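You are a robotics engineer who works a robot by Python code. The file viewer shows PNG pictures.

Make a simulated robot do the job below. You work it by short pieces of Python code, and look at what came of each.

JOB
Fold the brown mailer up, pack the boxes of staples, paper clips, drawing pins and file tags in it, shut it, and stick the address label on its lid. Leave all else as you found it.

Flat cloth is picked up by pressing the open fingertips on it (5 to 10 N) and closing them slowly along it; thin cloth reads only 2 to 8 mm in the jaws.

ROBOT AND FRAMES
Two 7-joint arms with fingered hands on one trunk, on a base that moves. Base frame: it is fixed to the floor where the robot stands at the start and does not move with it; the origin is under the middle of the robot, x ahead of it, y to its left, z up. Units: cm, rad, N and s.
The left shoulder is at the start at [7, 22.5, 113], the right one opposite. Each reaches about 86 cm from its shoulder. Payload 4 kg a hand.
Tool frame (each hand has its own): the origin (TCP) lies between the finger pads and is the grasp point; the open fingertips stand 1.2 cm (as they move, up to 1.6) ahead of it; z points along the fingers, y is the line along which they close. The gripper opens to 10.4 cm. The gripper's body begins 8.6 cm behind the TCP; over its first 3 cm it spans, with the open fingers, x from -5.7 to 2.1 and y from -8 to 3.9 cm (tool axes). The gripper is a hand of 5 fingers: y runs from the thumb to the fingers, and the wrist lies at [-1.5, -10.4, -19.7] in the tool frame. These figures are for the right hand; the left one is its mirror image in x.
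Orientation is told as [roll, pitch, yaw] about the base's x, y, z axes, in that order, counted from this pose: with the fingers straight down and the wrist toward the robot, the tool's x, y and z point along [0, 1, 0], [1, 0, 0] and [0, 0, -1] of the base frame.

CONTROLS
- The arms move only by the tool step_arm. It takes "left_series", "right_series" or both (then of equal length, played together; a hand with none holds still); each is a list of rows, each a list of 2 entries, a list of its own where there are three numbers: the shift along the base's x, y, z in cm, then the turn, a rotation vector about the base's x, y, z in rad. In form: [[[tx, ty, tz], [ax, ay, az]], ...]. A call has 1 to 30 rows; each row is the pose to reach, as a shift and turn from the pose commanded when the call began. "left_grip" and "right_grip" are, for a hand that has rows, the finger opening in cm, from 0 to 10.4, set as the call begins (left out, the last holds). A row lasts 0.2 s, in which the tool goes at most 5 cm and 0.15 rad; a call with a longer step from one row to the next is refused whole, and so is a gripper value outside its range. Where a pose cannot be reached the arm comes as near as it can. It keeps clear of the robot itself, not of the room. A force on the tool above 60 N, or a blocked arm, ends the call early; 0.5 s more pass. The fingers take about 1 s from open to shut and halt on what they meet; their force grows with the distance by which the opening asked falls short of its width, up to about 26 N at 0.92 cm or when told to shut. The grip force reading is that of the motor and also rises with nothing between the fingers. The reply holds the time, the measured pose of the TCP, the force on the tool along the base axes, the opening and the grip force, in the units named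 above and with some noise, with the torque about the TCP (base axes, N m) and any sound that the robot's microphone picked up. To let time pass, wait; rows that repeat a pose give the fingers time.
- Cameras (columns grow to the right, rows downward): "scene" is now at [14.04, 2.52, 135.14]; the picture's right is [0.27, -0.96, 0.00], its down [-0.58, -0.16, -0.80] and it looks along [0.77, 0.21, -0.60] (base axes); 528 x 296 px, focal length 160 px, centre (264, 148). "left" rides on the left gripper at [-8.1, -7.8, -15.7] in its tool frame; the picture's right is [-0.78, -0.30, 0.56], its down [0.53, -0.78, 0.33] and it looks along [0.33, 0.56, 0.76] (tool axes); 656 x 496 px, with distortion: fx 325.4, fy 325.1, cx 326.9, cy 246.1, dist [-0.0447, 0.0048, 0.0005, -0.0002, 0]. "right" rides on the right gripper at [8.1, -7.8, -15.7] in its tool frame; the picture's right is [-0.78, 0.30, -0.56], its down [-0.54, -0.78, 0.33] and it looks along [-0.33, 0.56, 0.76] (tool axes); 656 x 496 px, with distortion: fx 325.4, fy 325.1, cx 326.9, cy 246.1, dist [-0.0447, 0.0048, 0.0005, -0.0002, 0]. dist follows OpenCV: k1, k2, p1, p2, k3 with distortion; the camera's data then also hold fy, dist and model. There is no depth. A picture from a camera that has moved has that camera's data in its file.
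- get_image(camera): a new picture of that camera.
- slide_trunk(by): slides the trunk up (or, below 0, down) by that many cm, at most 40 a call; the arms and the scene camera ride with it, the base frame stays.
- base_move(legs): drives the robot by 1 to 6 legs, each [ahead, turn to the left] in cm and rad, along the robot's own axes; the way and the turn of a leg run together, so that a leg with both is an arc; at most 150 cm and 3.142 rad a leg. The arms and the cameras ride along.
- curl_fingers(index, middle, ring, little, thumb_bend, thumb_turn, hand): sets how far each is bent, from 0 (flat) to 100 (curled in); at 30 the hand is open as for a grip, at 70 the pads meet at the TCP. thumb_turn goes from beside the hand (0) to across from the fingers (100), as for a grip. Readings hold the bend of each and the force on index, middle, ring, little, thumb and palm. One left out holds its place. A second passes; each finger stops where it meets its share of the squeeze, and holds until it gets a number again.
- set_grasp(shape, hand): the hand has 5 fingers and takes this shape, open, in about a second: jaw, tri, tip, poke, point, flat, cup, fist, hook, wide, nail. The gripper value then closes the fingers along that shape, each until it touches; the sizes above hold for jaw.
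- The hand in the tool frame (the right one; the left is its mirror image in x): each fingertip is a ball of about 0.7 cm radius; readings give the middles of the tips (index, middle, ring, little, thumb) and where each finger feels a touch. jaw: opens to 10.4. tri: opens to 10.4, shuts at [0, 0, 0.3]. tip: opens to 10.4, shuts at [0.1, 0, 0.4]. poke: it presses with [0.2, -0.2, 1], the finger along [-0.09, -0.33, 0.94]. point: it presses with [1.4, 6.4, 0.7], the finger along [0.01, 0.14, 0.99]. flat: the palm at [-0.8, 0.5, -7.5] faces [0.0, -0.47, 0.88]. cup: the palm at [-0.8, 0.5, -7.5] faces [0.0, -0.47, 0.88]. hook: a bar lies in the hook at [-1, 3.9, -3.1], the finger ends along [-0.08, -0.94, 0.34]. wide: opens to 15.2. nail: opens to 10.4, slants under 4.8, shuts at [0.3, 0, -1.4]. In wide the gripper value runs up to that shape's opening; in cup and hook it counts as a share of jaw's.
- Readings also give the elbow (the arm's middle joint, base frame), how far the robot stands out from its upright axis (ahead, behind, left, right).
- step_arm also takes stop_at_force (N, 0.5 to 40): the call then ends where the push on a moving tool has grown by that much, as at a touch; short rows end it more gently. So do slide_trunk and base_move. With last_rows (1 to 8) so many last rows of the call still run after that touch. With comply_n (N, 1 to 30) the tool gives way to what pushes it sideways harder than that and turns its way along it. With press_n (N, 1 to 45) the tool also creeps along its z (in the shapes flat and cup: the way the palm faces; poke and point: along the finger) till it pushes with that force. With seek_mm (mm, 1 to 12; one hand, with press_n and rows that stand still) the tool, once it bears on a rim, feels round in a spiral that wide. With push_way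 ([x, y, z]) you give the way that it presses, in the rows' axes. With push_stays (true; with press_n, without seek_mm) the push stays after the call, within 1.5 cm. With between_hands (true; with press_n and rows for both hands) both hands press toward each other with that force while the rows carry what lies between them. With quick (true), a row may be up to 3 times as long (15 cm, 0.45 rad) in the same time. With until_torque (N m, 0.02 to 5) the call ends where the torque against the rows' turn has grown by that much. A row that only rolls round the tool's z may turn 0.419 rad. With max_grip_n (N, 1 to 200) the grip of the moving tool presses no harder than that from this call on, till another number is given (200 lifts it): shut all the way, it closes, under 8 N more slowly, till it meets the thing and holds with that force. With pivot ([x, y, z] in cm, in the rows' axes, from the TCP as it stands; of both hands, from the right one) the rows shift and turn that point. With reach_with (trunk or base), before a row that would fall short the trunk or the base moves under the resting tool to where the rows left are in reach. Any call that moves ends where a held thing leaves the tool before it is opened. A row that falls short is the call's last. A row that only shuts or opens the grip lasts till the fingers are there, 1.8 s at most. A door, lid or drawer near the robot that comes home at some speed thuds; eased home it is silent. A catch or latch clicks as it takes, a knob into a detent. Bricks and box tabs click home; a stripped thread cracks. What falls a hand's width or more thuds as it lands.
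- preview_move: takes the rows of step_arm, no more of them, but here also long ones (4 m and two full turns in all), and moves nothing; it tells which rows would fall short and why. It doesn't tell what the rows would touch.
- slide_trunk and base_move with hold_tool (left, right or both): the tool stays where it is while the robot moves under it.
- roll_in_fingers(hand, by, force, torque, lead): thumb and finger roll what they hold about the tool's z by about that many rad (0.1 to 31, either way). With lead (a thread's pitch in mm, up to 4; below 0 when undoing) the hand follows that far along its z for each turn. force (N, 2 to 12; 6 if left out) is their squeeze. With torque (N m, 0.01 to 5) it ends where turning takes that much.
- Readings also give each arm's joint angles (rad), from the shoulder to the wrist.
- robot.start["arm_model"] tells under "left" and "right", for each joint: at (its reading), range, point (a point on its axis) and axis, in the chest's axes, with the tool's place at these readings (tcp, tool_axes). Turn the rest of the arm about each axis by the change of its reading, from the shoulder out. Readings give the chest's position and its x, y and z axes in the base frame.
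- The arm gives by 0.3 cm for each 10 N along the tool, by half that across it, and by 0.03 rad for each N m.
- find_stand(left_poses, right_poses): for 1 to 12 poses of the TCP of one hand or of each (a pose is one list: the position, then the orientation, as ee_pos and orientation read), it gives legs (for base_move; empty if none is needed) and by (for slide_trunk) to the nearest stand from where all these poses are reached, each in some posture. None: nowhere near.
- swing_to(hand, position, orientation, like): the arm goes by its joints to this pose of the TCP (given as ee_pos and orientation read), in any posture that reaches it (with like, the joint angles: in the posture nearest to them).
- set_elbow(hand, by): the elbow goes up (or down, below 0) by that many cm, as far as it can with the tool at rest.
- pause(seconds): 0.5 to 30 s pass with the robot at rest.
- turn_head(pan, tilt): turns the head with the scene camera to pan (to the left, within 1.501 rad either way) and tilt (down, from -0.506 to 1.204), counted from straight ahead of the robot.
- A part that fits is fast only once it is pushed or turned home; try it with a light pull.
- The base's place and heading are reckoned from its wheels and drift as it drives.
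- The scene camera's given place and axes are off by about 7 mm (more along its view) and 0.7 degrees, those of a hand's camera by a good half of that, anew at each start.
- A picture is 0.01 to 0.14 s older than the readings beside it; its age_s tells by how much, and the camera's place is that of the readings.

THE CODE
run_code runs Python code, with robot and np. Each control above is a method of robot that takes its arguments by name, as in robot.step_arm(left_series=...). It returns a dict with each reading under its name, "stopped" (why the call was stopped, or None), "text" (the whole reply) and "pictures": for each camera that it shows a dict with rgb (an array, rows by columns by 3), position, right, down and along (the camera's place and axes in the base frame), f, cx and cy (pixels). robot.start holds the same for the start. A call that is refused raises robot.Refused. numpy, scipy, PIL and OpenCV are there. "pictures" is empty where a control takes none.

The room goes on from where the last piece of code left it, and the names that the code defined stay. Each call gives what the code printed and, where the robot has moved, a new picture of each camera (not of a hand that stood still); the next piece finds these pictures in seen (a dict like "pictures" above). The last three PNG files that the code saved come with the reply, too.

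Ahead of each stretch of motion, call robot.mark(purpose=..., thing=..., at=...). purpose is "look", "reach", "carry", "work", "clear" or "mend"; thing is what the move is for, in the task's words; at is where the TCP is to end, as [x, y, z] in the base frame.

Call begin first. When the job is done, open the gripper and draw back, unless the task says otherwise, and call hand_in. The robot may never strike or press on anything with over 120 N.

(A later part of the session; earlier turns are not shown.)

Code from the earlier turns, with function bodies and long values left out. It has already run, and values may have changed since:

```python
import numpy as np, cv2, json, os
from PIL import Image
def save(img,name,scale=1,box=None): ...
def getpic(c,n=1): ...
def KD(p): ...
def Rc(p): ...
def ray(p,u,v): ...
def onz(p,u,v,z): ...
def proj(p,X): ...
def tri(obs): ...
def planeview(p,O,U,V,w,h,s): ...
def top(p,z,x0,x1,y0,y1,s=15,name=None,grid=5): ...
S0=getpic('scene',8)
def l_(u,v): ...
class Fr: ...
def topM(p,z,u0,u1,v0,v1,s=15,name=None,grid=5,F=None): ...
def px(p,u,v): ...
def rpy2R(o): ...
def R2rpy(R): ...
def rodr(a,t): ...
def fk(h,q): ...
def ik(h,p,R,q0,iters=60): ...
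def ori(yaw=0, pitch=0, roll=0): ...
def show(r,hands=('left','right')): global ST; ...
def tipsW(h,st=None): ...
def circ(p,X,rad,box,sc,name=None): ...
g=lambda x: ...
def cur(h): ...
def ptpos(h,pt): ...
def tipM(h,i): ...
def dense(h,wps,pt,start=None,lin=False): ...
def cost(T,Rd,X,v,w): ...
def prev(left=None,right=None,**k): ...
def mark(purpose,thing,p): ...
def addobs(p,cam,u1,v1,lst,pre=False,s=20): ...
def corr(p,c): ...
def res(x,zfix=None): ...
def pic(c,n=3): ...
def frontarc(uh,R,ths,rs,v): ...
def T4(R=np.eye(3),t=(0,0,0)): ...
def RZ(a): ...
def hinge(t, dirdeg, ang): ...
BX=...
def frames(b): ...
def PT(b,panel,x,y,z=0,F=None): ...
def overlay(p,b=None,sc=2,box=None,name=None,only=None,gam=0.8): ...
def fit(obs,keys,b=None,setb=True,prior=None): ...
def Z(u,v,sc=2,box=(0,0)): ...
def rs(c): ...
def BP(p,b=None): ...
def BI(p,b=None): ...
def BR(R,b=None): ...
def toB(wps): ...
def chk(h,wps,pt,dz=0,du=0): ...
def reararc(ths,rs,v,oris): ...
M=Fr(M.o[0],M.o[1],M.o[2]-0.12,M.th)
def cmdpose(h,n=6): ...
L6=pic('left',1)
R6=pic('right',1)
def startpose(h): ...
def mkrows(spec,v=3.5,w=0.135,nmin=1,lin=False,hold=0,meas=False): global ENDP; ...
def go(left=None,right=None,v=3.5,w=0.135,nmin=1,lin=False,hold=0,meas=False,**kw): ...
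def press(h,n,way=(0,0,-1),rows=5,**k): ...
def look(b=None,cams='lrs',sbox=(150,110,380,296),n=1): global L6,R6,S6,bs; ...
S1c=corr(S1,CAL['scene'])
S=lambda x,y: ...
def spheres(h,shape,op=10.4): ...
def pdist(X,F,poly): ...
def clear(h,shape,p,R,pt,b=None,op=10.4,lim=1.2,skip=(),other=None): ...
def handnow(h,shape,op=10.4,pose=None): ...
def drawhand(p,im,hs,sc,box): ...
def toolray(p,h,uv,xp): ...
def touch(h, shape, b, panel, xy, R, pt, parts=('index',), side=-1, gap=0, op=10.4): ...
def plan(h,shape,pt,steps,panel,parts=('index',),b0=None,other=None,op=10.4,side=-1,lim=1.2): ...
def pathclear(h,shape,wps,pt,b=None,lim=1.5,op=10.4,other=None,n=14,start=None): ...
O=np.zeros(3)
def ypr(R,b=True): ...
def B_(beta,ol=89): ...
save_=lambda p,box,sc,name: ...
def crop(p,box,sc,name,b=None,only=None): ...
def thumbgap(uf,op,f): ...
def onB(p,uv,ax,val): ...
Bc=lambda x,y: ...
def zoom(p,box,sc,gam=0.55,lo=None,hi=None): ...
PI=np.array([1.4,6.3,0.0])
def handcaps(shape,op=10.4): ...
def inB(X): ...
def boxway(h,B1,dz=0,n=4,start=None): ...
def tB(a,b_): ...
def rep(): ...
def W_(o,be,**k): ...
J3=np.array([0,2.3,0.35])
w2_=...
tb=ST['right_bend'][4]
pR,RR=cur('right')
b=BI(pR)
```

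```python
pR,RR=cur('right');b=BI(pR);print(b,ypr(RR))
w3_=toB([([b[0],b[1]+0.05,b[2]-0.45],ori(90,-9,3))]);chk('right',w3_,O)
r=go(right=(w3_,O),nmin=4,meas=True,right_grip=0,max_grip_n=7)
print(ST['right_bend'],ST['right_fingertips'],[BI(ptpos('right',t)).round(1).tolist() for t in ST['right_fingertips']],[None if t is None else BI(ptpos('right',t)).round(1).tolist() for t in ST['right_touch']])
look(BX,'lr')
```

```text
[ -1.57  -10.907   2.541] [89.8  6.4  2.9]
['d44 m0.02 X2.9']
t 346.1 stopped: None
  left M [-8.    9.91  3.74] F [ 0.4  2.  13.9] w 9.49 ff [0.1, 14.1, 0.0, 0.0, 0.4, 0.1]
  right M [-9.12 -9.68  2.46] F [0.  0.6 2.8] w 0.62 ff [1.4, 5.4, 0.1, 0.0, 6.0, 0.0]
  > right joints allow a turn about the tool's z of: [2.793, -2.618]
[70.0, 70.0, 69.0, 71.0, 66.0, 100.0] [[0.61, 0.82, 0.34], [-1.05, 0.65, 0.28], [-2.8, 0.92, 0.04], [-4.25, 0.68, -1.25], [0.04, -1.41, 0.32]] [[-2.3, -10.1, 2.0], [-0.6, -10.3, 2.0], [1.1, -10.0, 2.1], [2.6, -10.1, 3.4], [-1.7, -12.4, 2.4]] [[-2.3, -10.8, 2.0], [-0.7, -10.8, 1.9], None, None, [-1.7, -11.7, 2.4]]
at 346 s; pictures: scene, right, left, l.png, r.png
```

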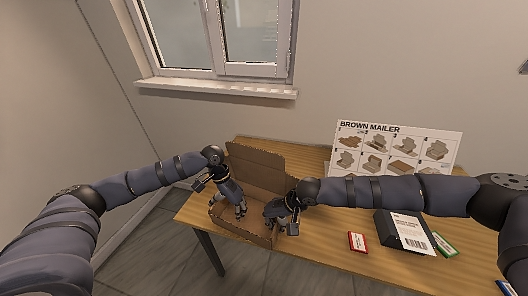

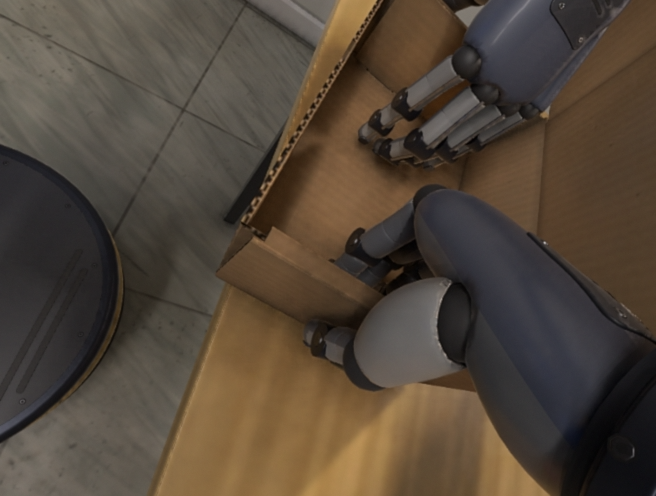

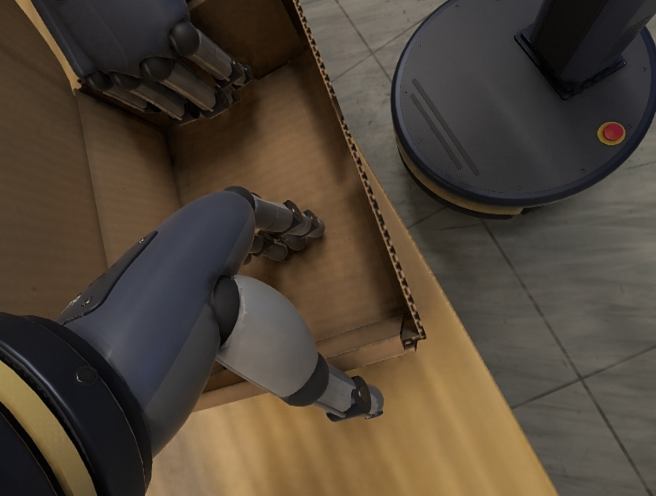

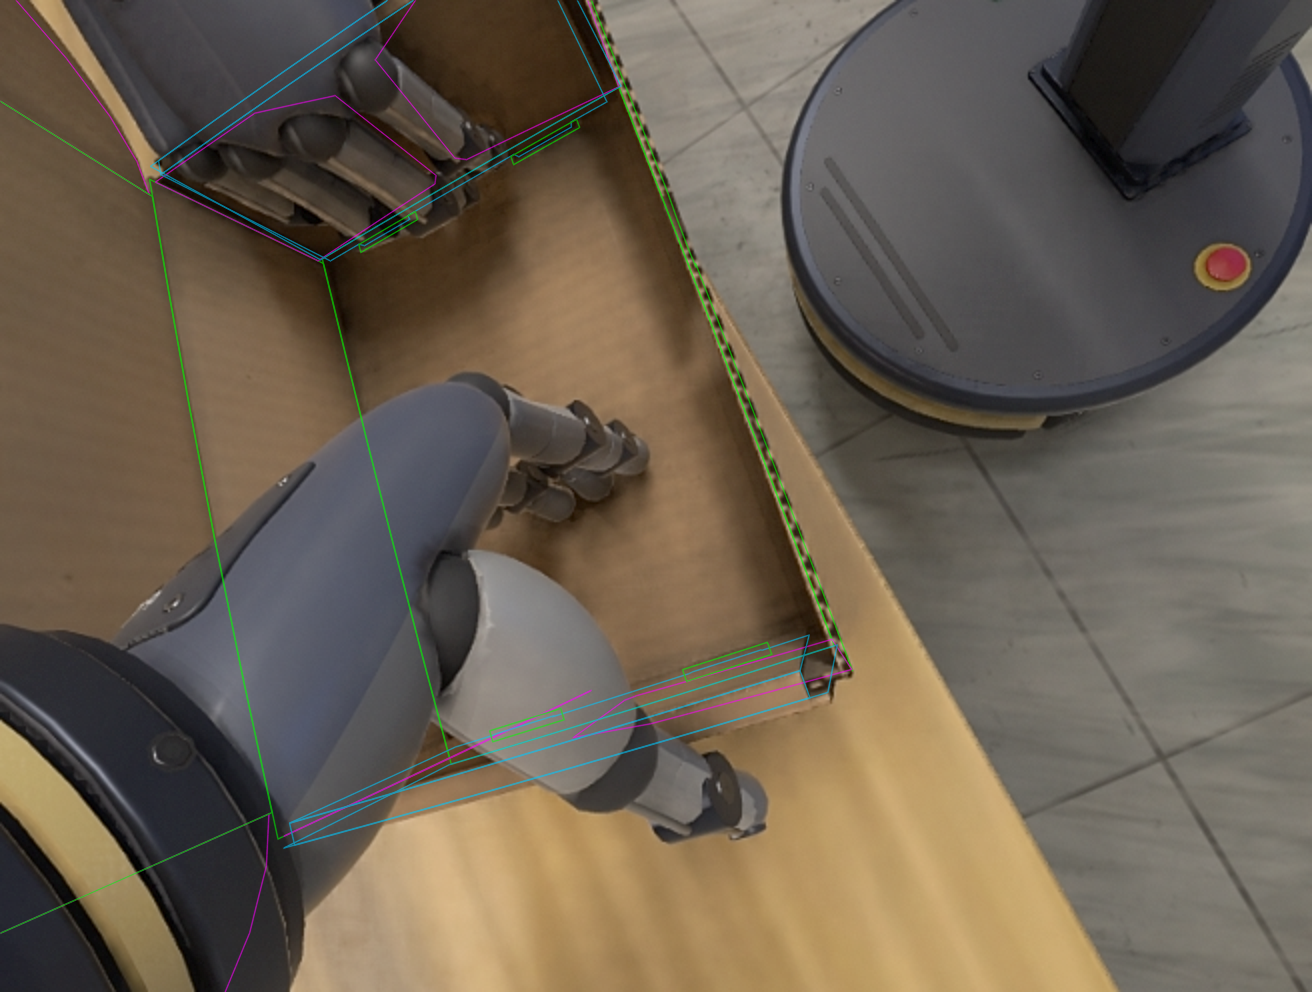

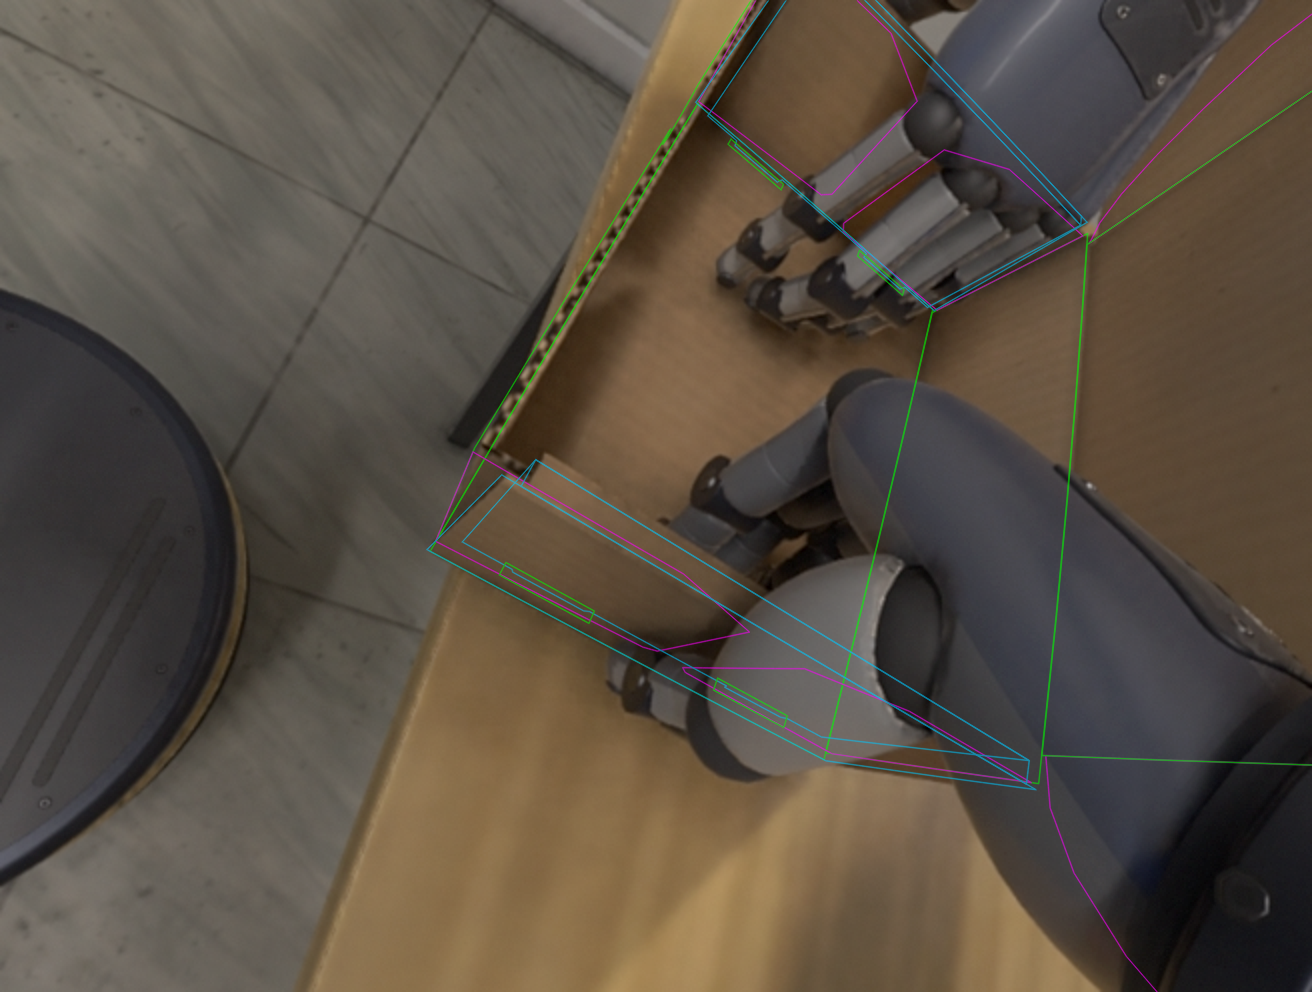

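```python
PIL=PI*[-1,1,1]
othR=handnow('right','jaw',0.8)
print(BI(cur('right')[0]),ypr(cur('right')[1]))
for o in[(-58,-20,4),(-65,-20,6),(-72,-20,8),(-65,-16,6)]:
    p=BP([-5.5,-10.3,8.6]);R=BR(ori(*o))
    print('    ',o,clear('left','point0',p,R,PIL,other=othR,lim=3.0,skip=('sr','ir','orr','efr')),end=' ');chk('left',[(p,R)],PIL)
pL,RL=cur('left');b=BI(pL)
wl=toB([([b[0],b[1],9.0],ori(-82,-22,-7)),([-4.8,5.5,14.5],ori(-76,-20,0))])
pathclear('left','jaw',wl,O,start=cur('left'),other=othR);chk('left',wl,O)
```

```text
[ -1.684 -10.913   2.461] [89.7 -8.6  2.8]
     (-58, -20, 4) {'index/hand': 1.1, 'fist/hand': 1.1, 'index/f': 2.2, 'palm/hand': 2.4} ['d29 m0.19']
     (-65, -20, 6) {'fist/hand': 0.8, 'index/hand': 1.3, 'index/f': 2.2, 'palm/hand': 2.2, 'thumb/hand': 2.9} ['d30 m0.20']
     (-72, -20, 8) {'fist/hand': 0.5, 'index/hand': 1.5, 'palm/hand': 2.1, 'index/f': 2.2, 'thumb/hand': 2.8} ['d30 m0.22']
     (-65, -16, 6) {'fist/hand': 0.9, 'index/hand': 1.4, 'index/f': 2.2, 'palm/hand': 2.7} ['d29 m0.18']
clearance {'ftip/base': (0.6, 0.04), 'ttip/ol': (0.7, 0.04), 'ttip/sl': (0.7, 0.04), 'ftip/table': (0.8, 0.04), 'ttip/efl': (1.2, 0.04), 'thumb/ol': (1.2, 0.04), 'thumb/sl': (1.2, 0.04), 'ttip/il': (1.2, 0.04), 'thumb/il': (1.4, 0.04)}
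['d40 m0.52', 'd35 m0.40']
at 346 s; pictures: none, as the robot has not moved
```

```python
mark('reach','top strip of the right side wall',BP([-9,-5,11]))
r=go(left=(wl,O),meas=True)
if r['stopped'] and 'held thing' in r['stopped']: r=go(left=(wl,O),meas=True)
if not r['stopped']:
    r=show(robot.set_grasp(shape='point',hand='left'))
    wl2=toB([([-5.8,-6.5,11.2],ori(-63,-20,3)),([-5.5,-10.5,10.0],ori(-58,-20,4))])
    pathclear('left','point0',wl2,PIL,other=othR);chk('left',wl2,PIL)
    r=go(left=(wl2,PIL),v=2.5)
    print(ST['left_fingertips'][0],BI(ptpos('left',ST['left_fingertips'][0])))
look(BX,'lr',n=4)
```

```text
t 348.5 stopped: None
  left M [-10.01   7.17  13.71] F [ 0.9  0.4 -0.1] w 10.38 ff [0.1, 0.1, 0.1, 0.1, 0.0, 0.0]
  right M [-8.94 -9.68  2.55] F [-1.3  0.4  4.1] w 0.62 ff [1.3, 5.2, 0.1, 0.1, 6.2, 0.0]
  > left joints allow a turn about the tool's z of: [2.967, -2.793]
t 350.1 stopped: None
  left M [-10.     7.17  13.71] F [ 0.4 -0.3  0.2] w 0.0 ff [0.0, 0.1, 0.0, 0.0, 0.1, 0.1]
  right M [-8.94 -9.68  2.55] F [-2.4  0.1  3.5] w 0.62 ff [1.1, 5.1, 0.0, 0.0, 6.2, 0.0]
clearance {'index/hand': (1.2, 0.96), 'index/sr': (1.3, 1.0), 'index/ir': (1.3, 1.0)}
['d30 m0.21', 'd29 m0.19']
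t 352.1 stopped: None
  left M [-14.01  -2.7   12.28] F [-0.  -0.3 -0.2] w 0.0 ff [0.0, 0.1, 0.0, 0.0, 0.1, 0.0]
  right M [-8.94 -9.68  2.54] F [-1.9  0.7  4.1] w 0.62 ff [1.2, 5.1, 0.1, 0.1, 6.2, 0.0]
  > left joints allow a turn about the tool's z of: [2.094, -2.618]
[-1.22, 5.95, 0.31] [-5.645 -9.97   9.875]
at 352 s; pictures: scene, left, l.png, r.png
```

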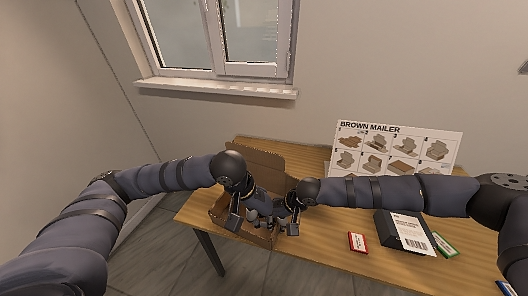

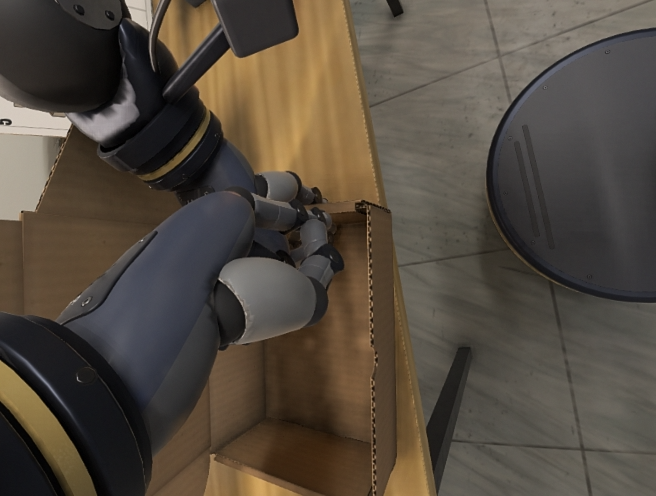

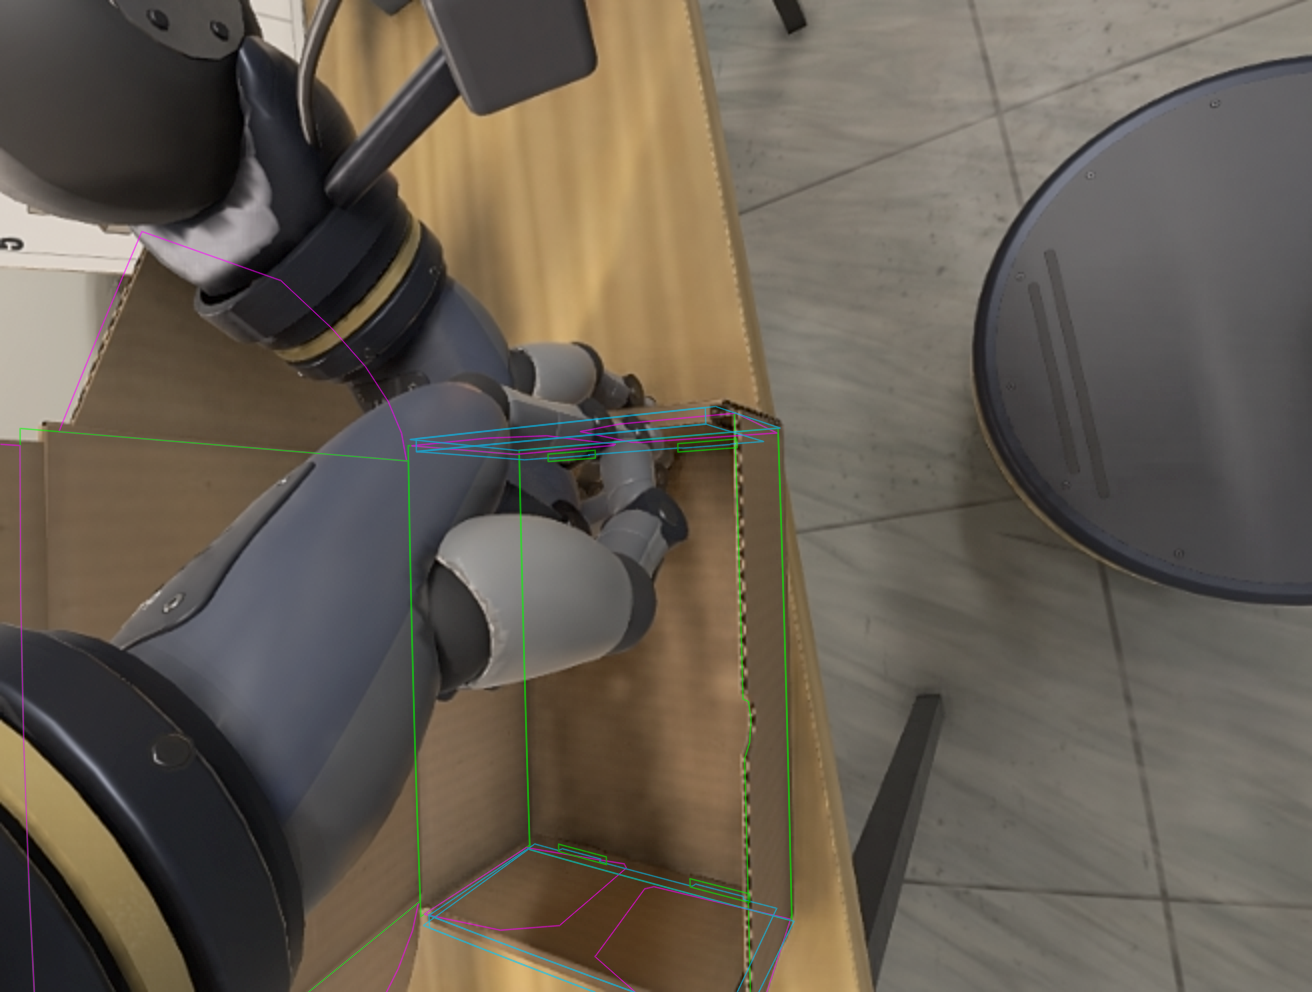

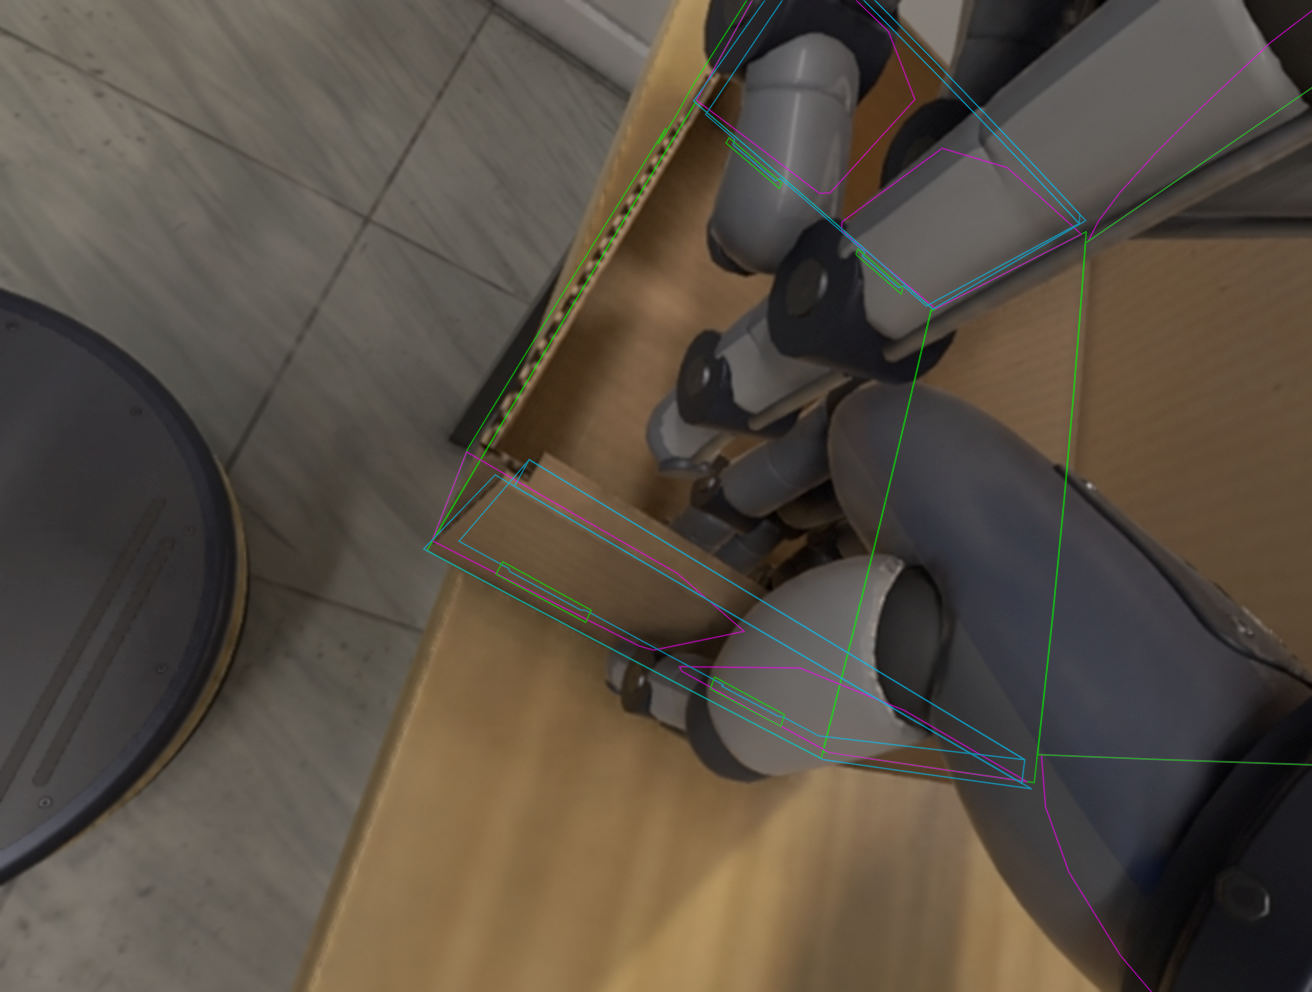

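```python
bl=(320,180,410,240);br=(225,205,305,265)
La,Ra=L6,R6
Image.fromarray(zoom(La,bl,14,0.7)).save('a.png');Image.fromarray(zoom(Ra,br,12,0.7)).save('b.png');print(ST['left_bend'])
```

```text
[29.0, 100.0, 100.0, 100.0, 99.0, 87.0]
at 352 s; pictures: a.png, b.png
```

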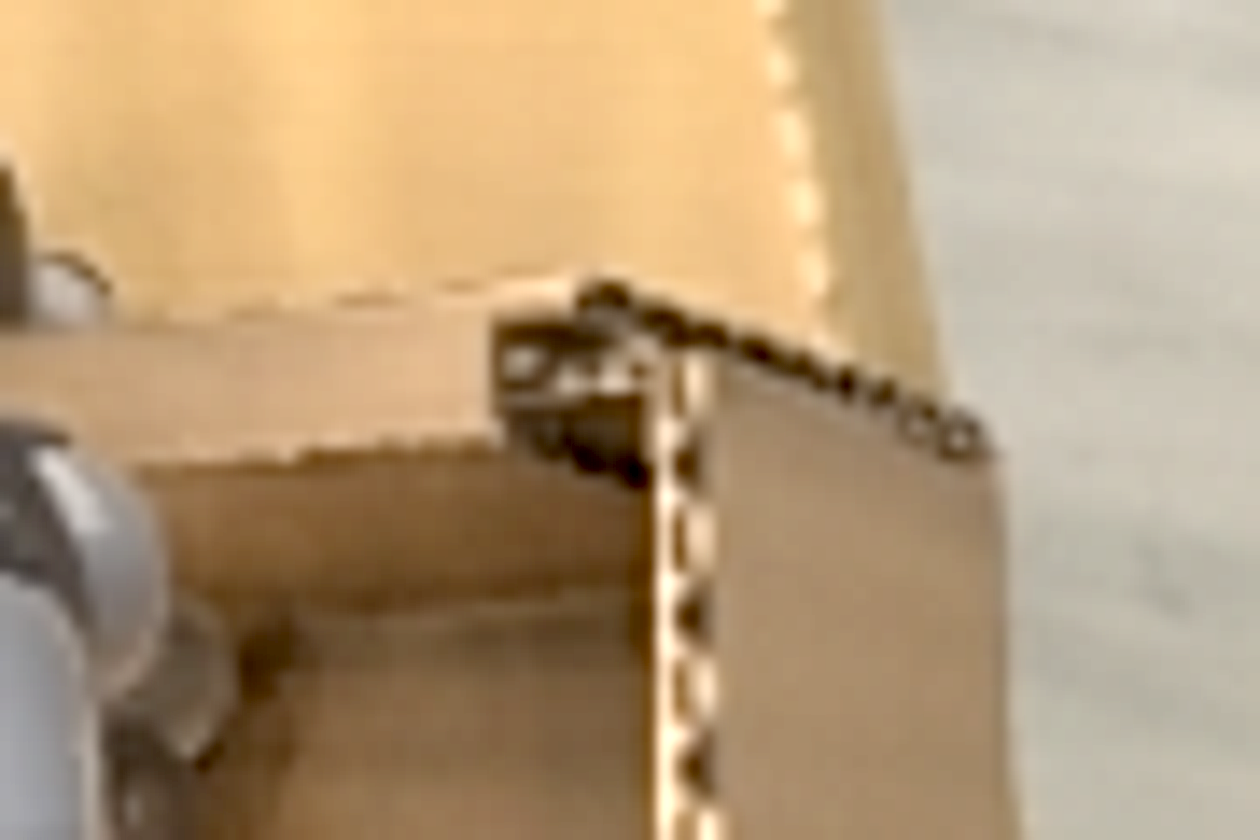

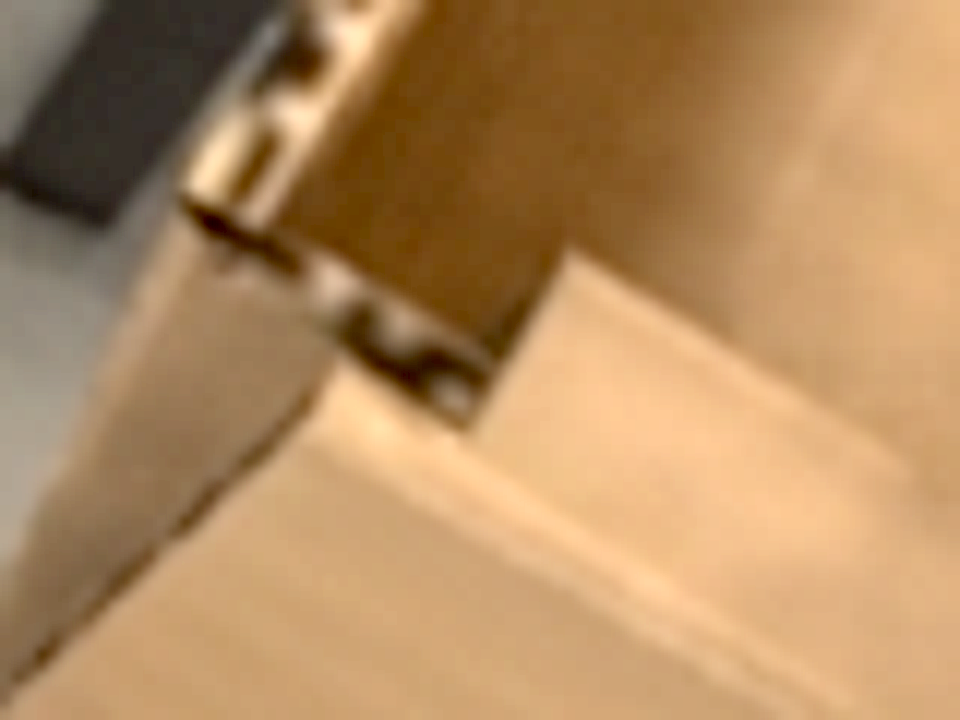

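```python
print('inner',tB((497,437),(570,243)));print('outer',tB((492,320),(468,440)));print('wall',tB((590,272),(310,415)))
for q in[(500,612),(640,590),(330,622)]: print(onB(La,Z(*q,14,bl),2,0.2).round(2))
```

```text
inner (array([ -7.43, -10.77,   8.15]), [array([-3. ,  1.5]), array([-6.6, -0.4])])
outer (array([ -7.36, -11.41,   7.95]), [array([-2.7,  1.4]), array([-6.1, -0.2])])
wall (array([ -7.84, -11.59,   7.87]), [array([-3.2,  1.8]), array([-7.4, -0.1])])
[ -4.32 -10.77   0.2 ]
[ -5.36 -10.85   0.2 ]
[ -3.02 -10.79   0.2 ]
at 352 s; pictures: none, as the robot has not moved
```

```python
tipL=np.array(ST['left_fingertips'][0]);R_=BR(ori(-58,-21,4))
mark('work','top strip of the right side wall',BP([-5.3,-10.7,8.6])-R_@tipL)
r=go(left=([(BP([-5.3,-10.68,9.0]),R_)],tipL),nmin=2,meas=True)
print(BI(ptpos('left',ST['left_fingertips'][0])))
if not r['stopped']:
    r=go(left=([(BP([-5.35,-10.1,7.0]),R_)],tipL),v=0.35)
    print('tip',BI(ptpos('left',ST['left_fingertips'][0])).round(2),[None if t is None else BI(ptpos('left',t)).round(2).tolist() for t in ST['left_touch']],ypr(cur('left')[1]))
look(BX,'r',n=2)
```

```text
t 353.0 stopped: None
  left M [-13.65  -3.43  11.57] F [-0.2  0.1  0.9] w 0.0 ff [0.1, 0.0, 0.0, 0.0, 0.1, 0.1]
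  right M [-8.94 -9.68  2.54] F [-1.2  0.9  3.9] w 0.62 ff [1.2, 5.0, 0.0, 0.0, 6.2, 0.1]
  > left joints allow a turn about the tool's z of: [1.92, -2.443]
[ -5.216 -10.617   9.088]
t 355.0 stopped: None
  left M [-13.76  -3.23  10.53] F [-2.8  1.7 25.4] w 9.62 ff [25.1, 0.0, 0.0, 0.0, 0.0, 0.1]
  right M [-9.01 -9.89  2.38] F [ 0.6 -2.3  0.9] w 0.77 ff [1.0, 4.1, 0.0, 0.1, 6.6, 0.0]
  > left joints allow a turn about the tool's z of: [1.92, -2.269]
  > heard: click, click
tip [ -5.32 -11.22   8.63] [[-5.02, -11.63, 8.01], None, None, None, None] [-58.4 -17.9   3.8]
at 355 s; pictures: scene, left, r.png
```

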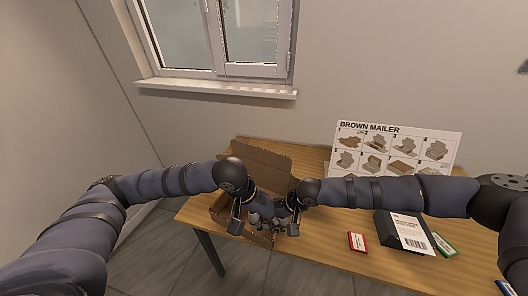

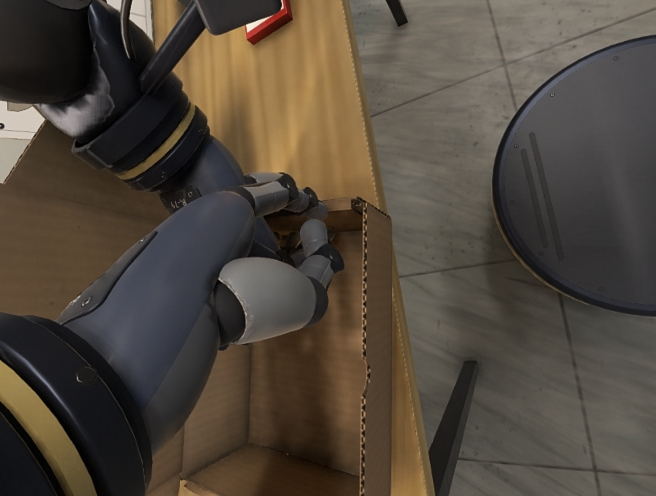

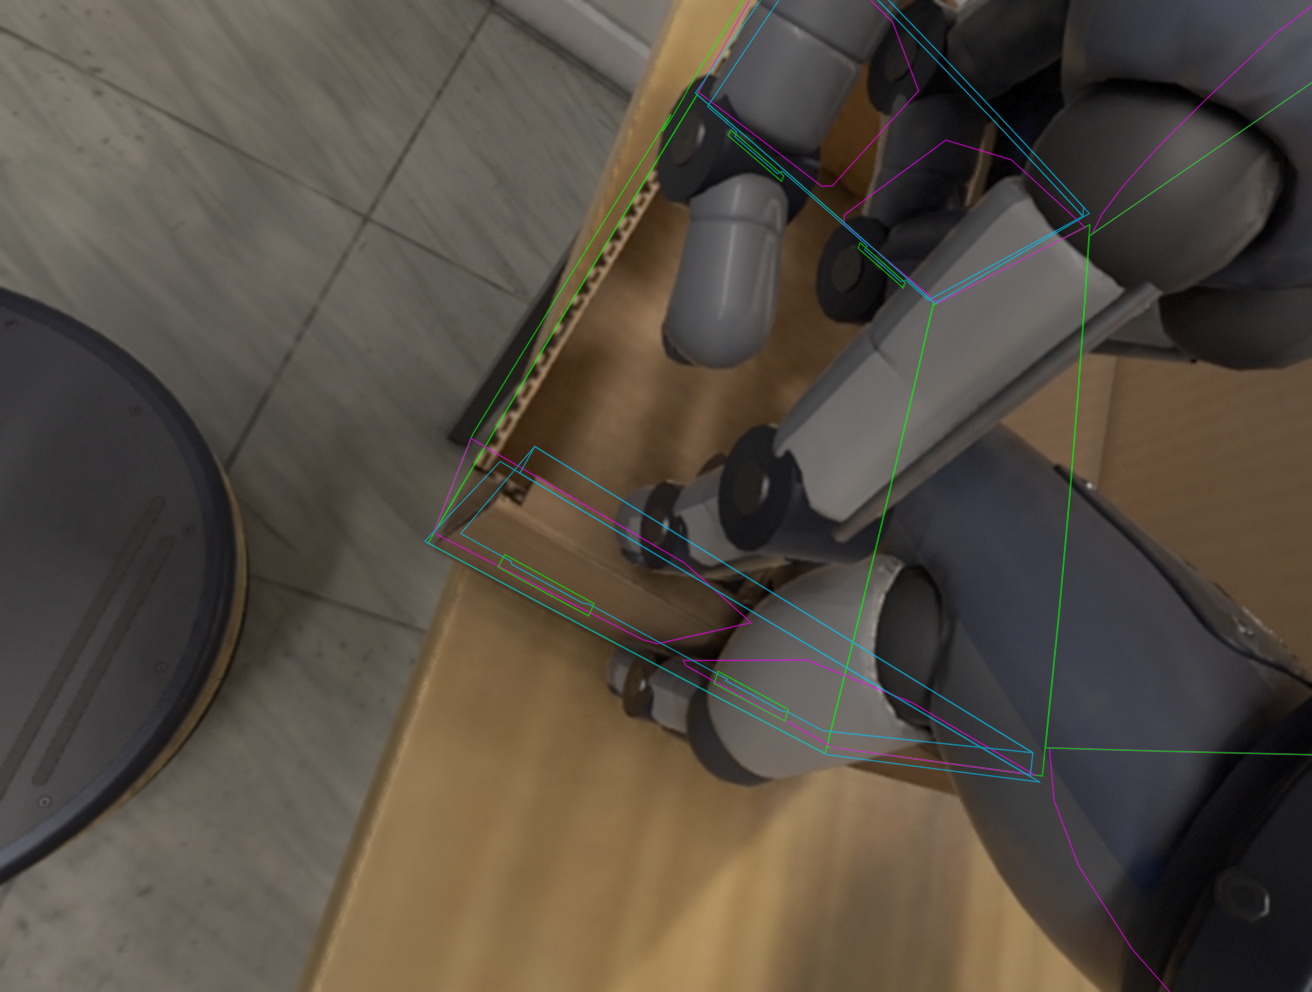

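```python
BN={**BX,'u':-4.3,'v':0.6,'yaw':0}
pR,RR=cur('right');pb=BI(pR);pb[1]=-10.91;pb[2]=2.55
wr=[]
for s in(0.04,0.35,0.7,1):
    b={k:BX[k]+(BN[k]-BX[k])*s for k in('u','v','yaw')};wr.append((BP(pb,b),BR(ori(90,-8.6,2.8),b)))
wl=toB([([-5.5,-10.2,11.0],ori(-58,-20,4)),([-7,3,14.5],ori(-68,-10,2)),([-8,20,15],ori(-72,2,0))])
chk('left',wl,PIL);chk('right',wr,O)
mark('carry','mailer, fully onto the table',wr[-1][0])
r=go(left=(wl[:1],PIL),nmin=2,meas=True)
if not r['stopped']:
    r=go(left=(wl[1:],PIL),right=(wr[1:],O),meas=True,right_grip=0,max_grip_n=14)
    if not r['stopped']: BX.update({k:BN[k] for k in('u','v','yaw')})
look(BX)
```

```text
['d29 m0.19', 'd32 m0.30', 'd46 m0.62']
['d43 m0.74', 'd45 m0.74', 'd46 m0.73', 'd47 m0.72']
t 355.9 stopped: None
  left M [-13.82  -2.17  12.32] F [ 0.1 -0.3  0. ] w 9.62 ff [0.0, 0.1, 0.0, 0.1, 0.1, 0.0]
  right M [-8.87 -9.64  2.41] F [-1.2 -0.4  2. ] w 0.78 ff [1.3, 4.3, 0.0, 0.0, 5.8, 0.1]
  > left joints allow a turn about the tool's z of: [1.92, -2.443]
t 358.9 stopped: None
  left M [-10.76  28.17  14.66] F [ 0.7 -0.2 -0.3] w 9.62 ff [0.1, 0.0, 0.1, 0.1, 0.0, 0.1]
  right M [ -5.94 -10.25   2.49] F [-0.4  0.4  0.8] w 0.48 ff [5.1, 6.2, 0.4, 0.0, 11.5, 0.0]
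  > left joints allow a turn about the tool's z of: [2.094, -1.222]
  > right joints allow a turn about the tool's z of: [3.142, -2.094]
at 359 s; pictures: scene, right, left, l.png, r.png, s.png
```

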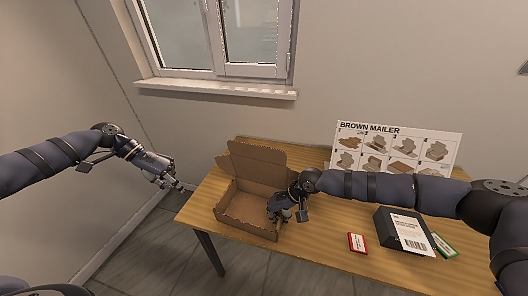

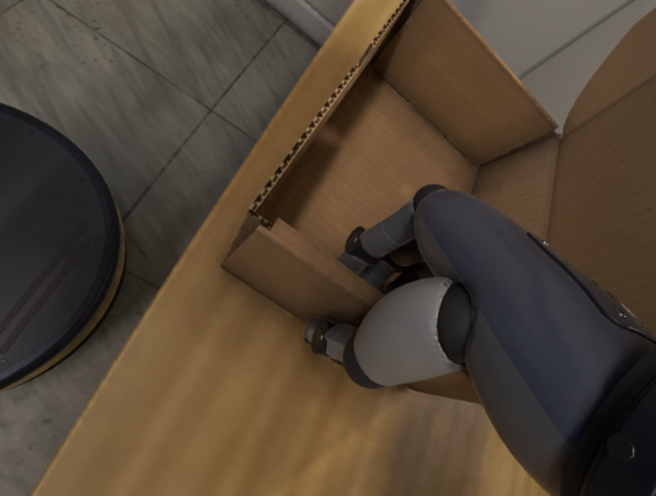

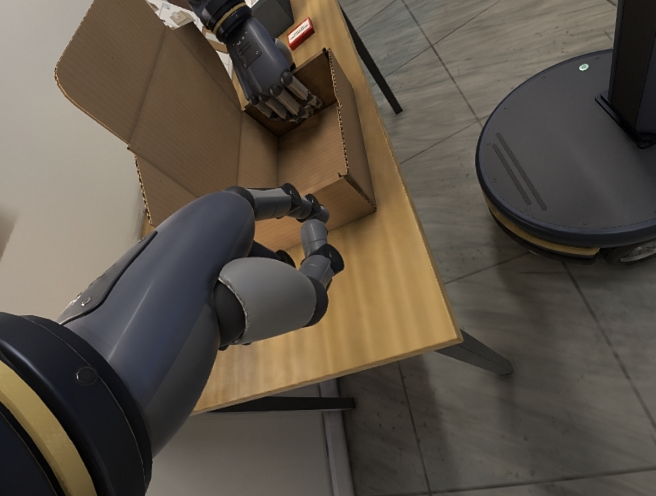

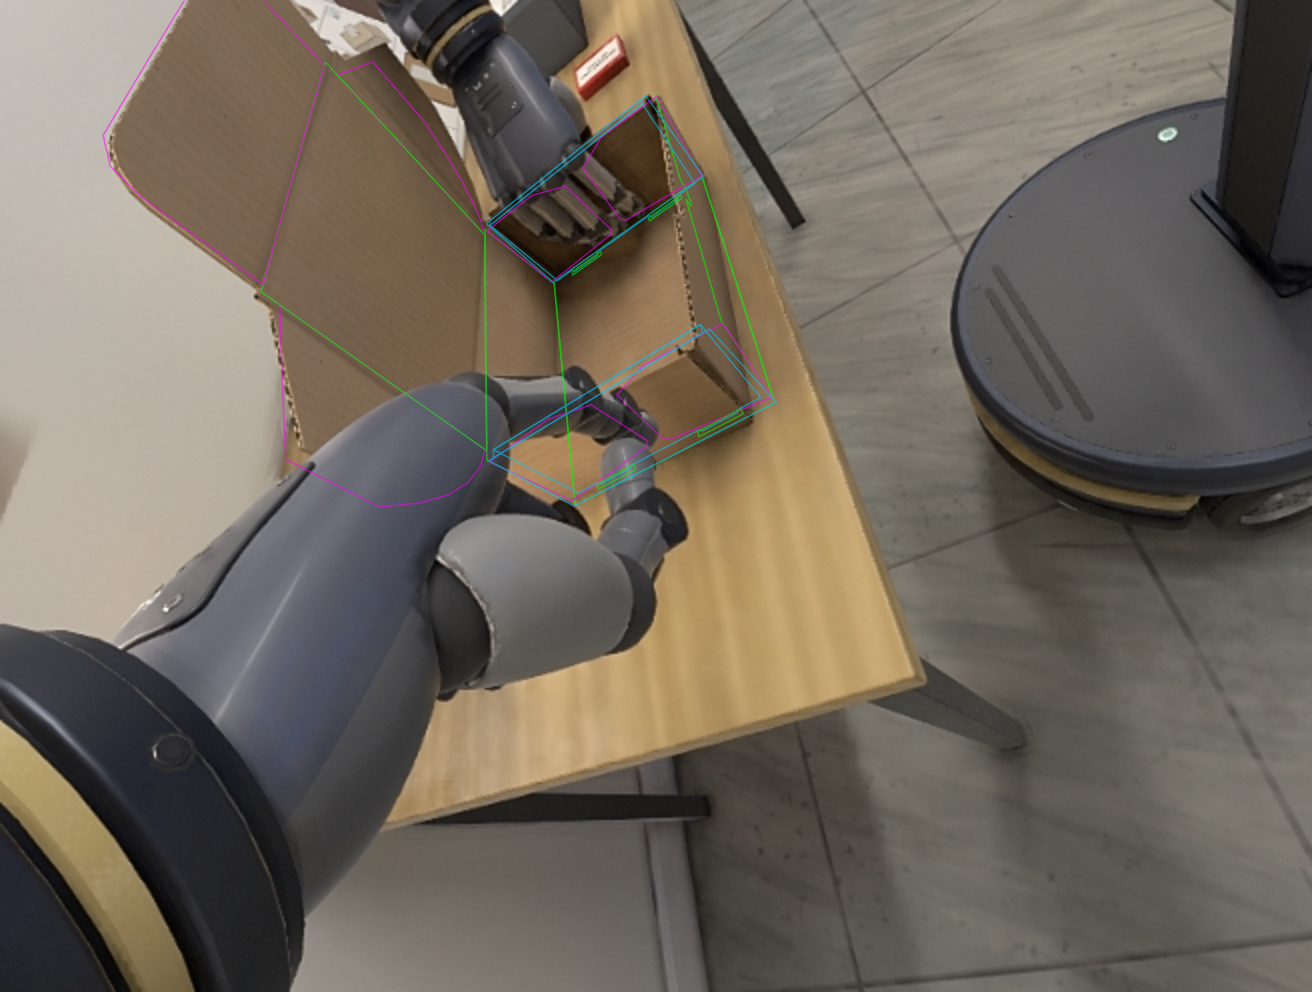

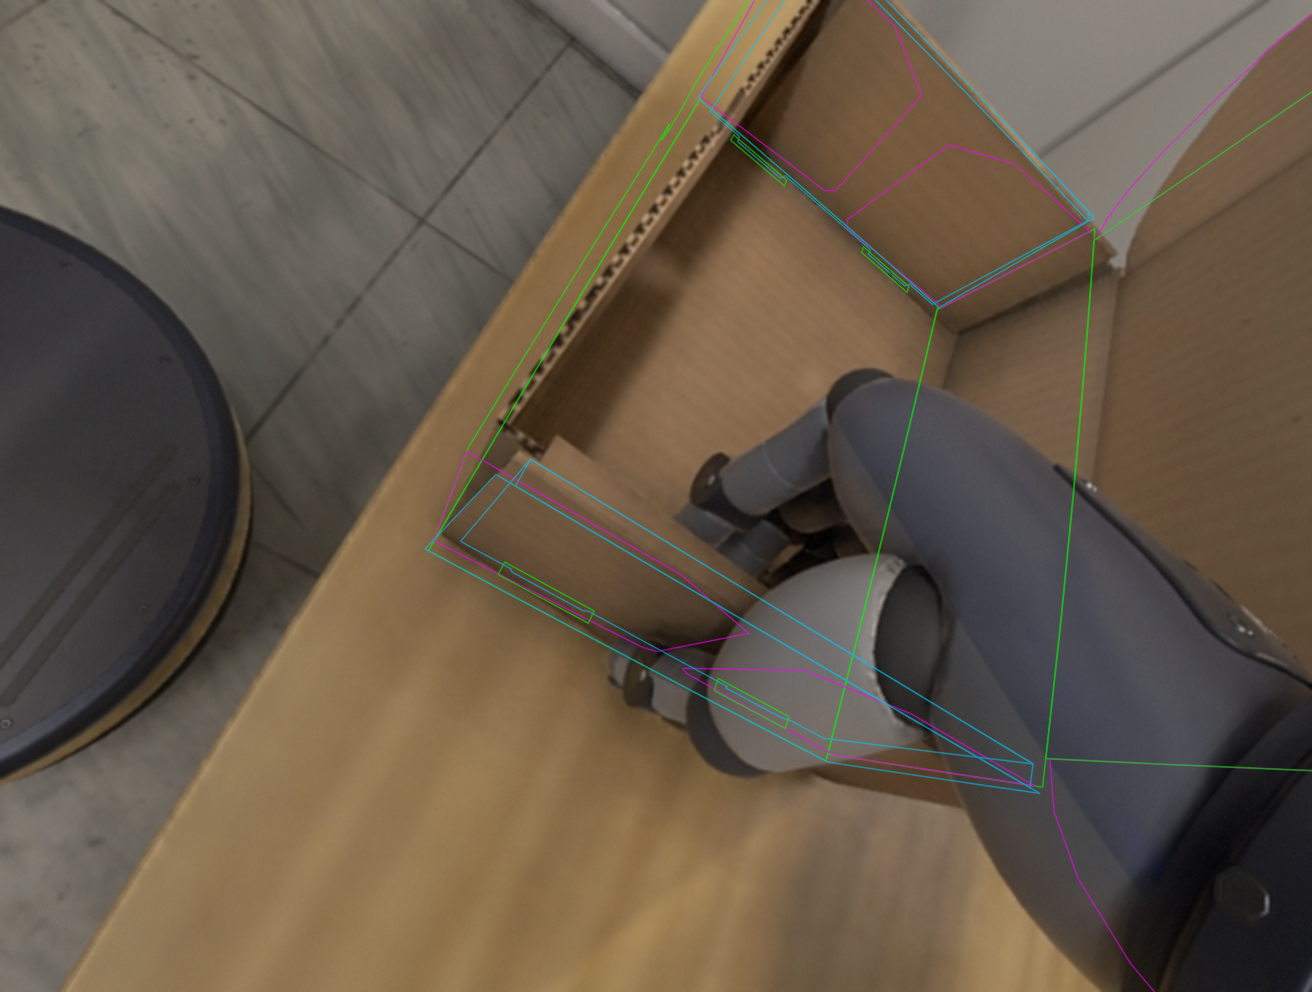

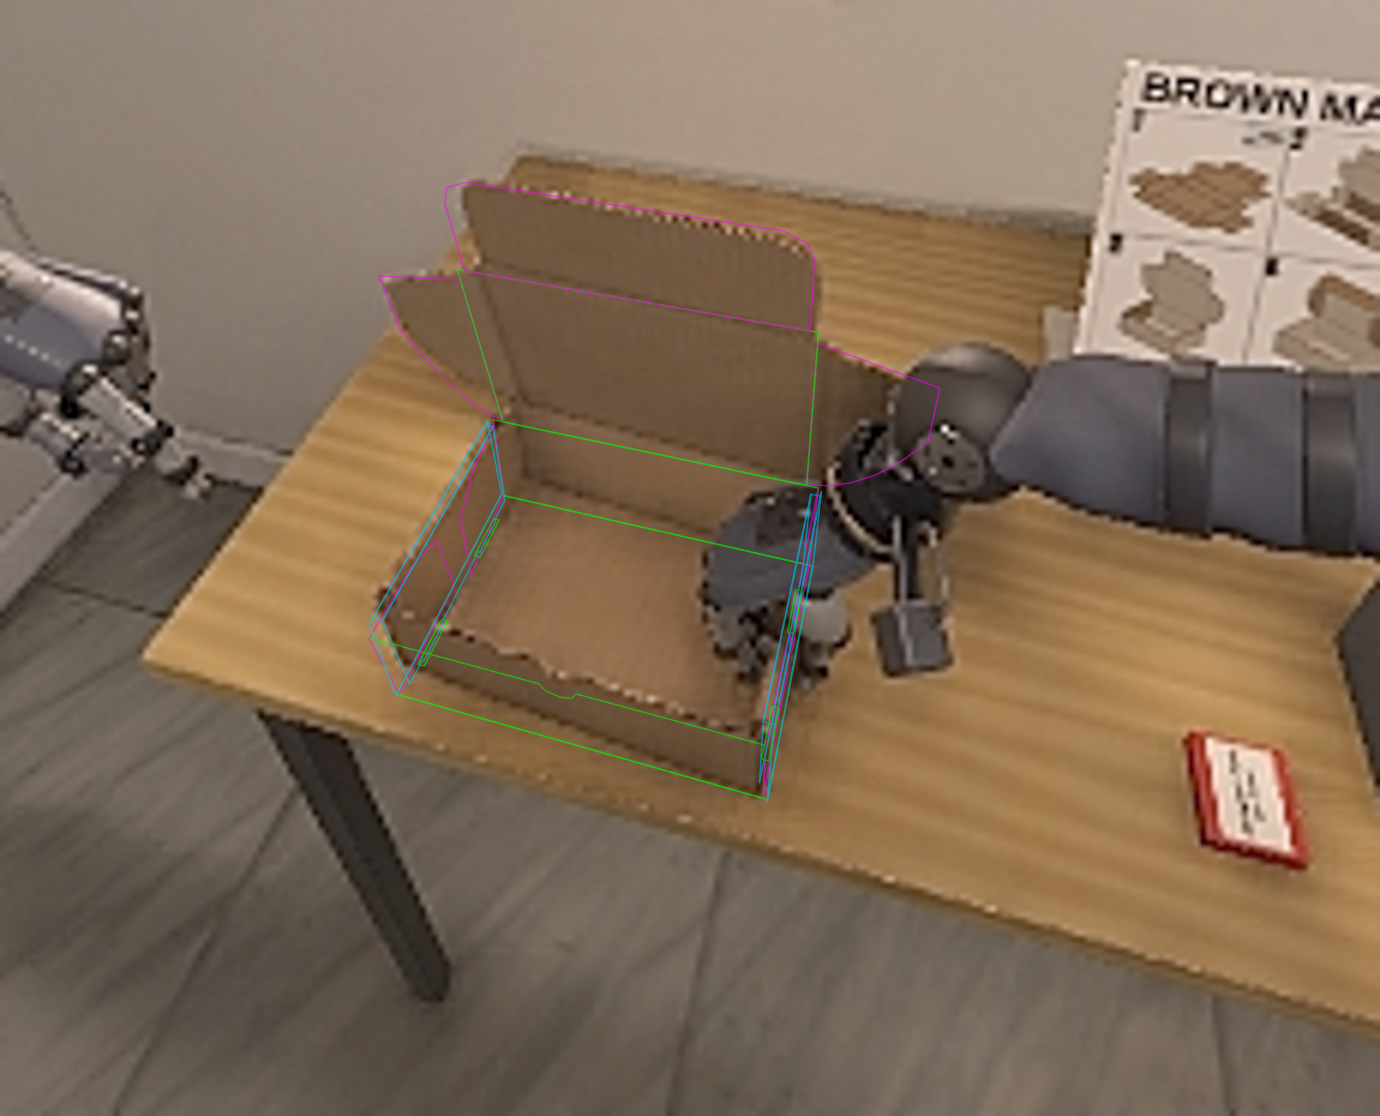

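```python
for nm in['S0','S1','S2','S1c']:
    p=globals()[nm];print(nm,M.m(p['position']).round(1),(M.R.T@np.array(p['along'])).round(2))
Sx=pic('scene',8)
a=topM(S1c,2,-20,25,-100,-25,s=12);b_=topM(Sx,2,-20,25,-100,-25,s=12);c_=topM(S0,2,-20,25,-100,-25,s=12)
Image.fromarray(np.vstack([a,c_])).save('a.png');Image.fromarray(b_).save('b.png')
Image.fromarray(S0['rgb']).resize((1584,888),Image.BICUBIC).save('c.png')
```

```text
S0 [-48.2 -16.4  59.1] [ 0.8  -0.07 -0.6 ]
S1 [-36.2 -13.5  59.1] [ 0.77  0.22 -0.6 ]
S2 [-36.2 -13.5  59.3] [ 0.77  0.21 -0.6 ]
S1c [-36.1 -13.5  58.3] [ 0.77  0.22 -0.6 ]
at 359 s; pictures: a.png, b.png, c.png
```

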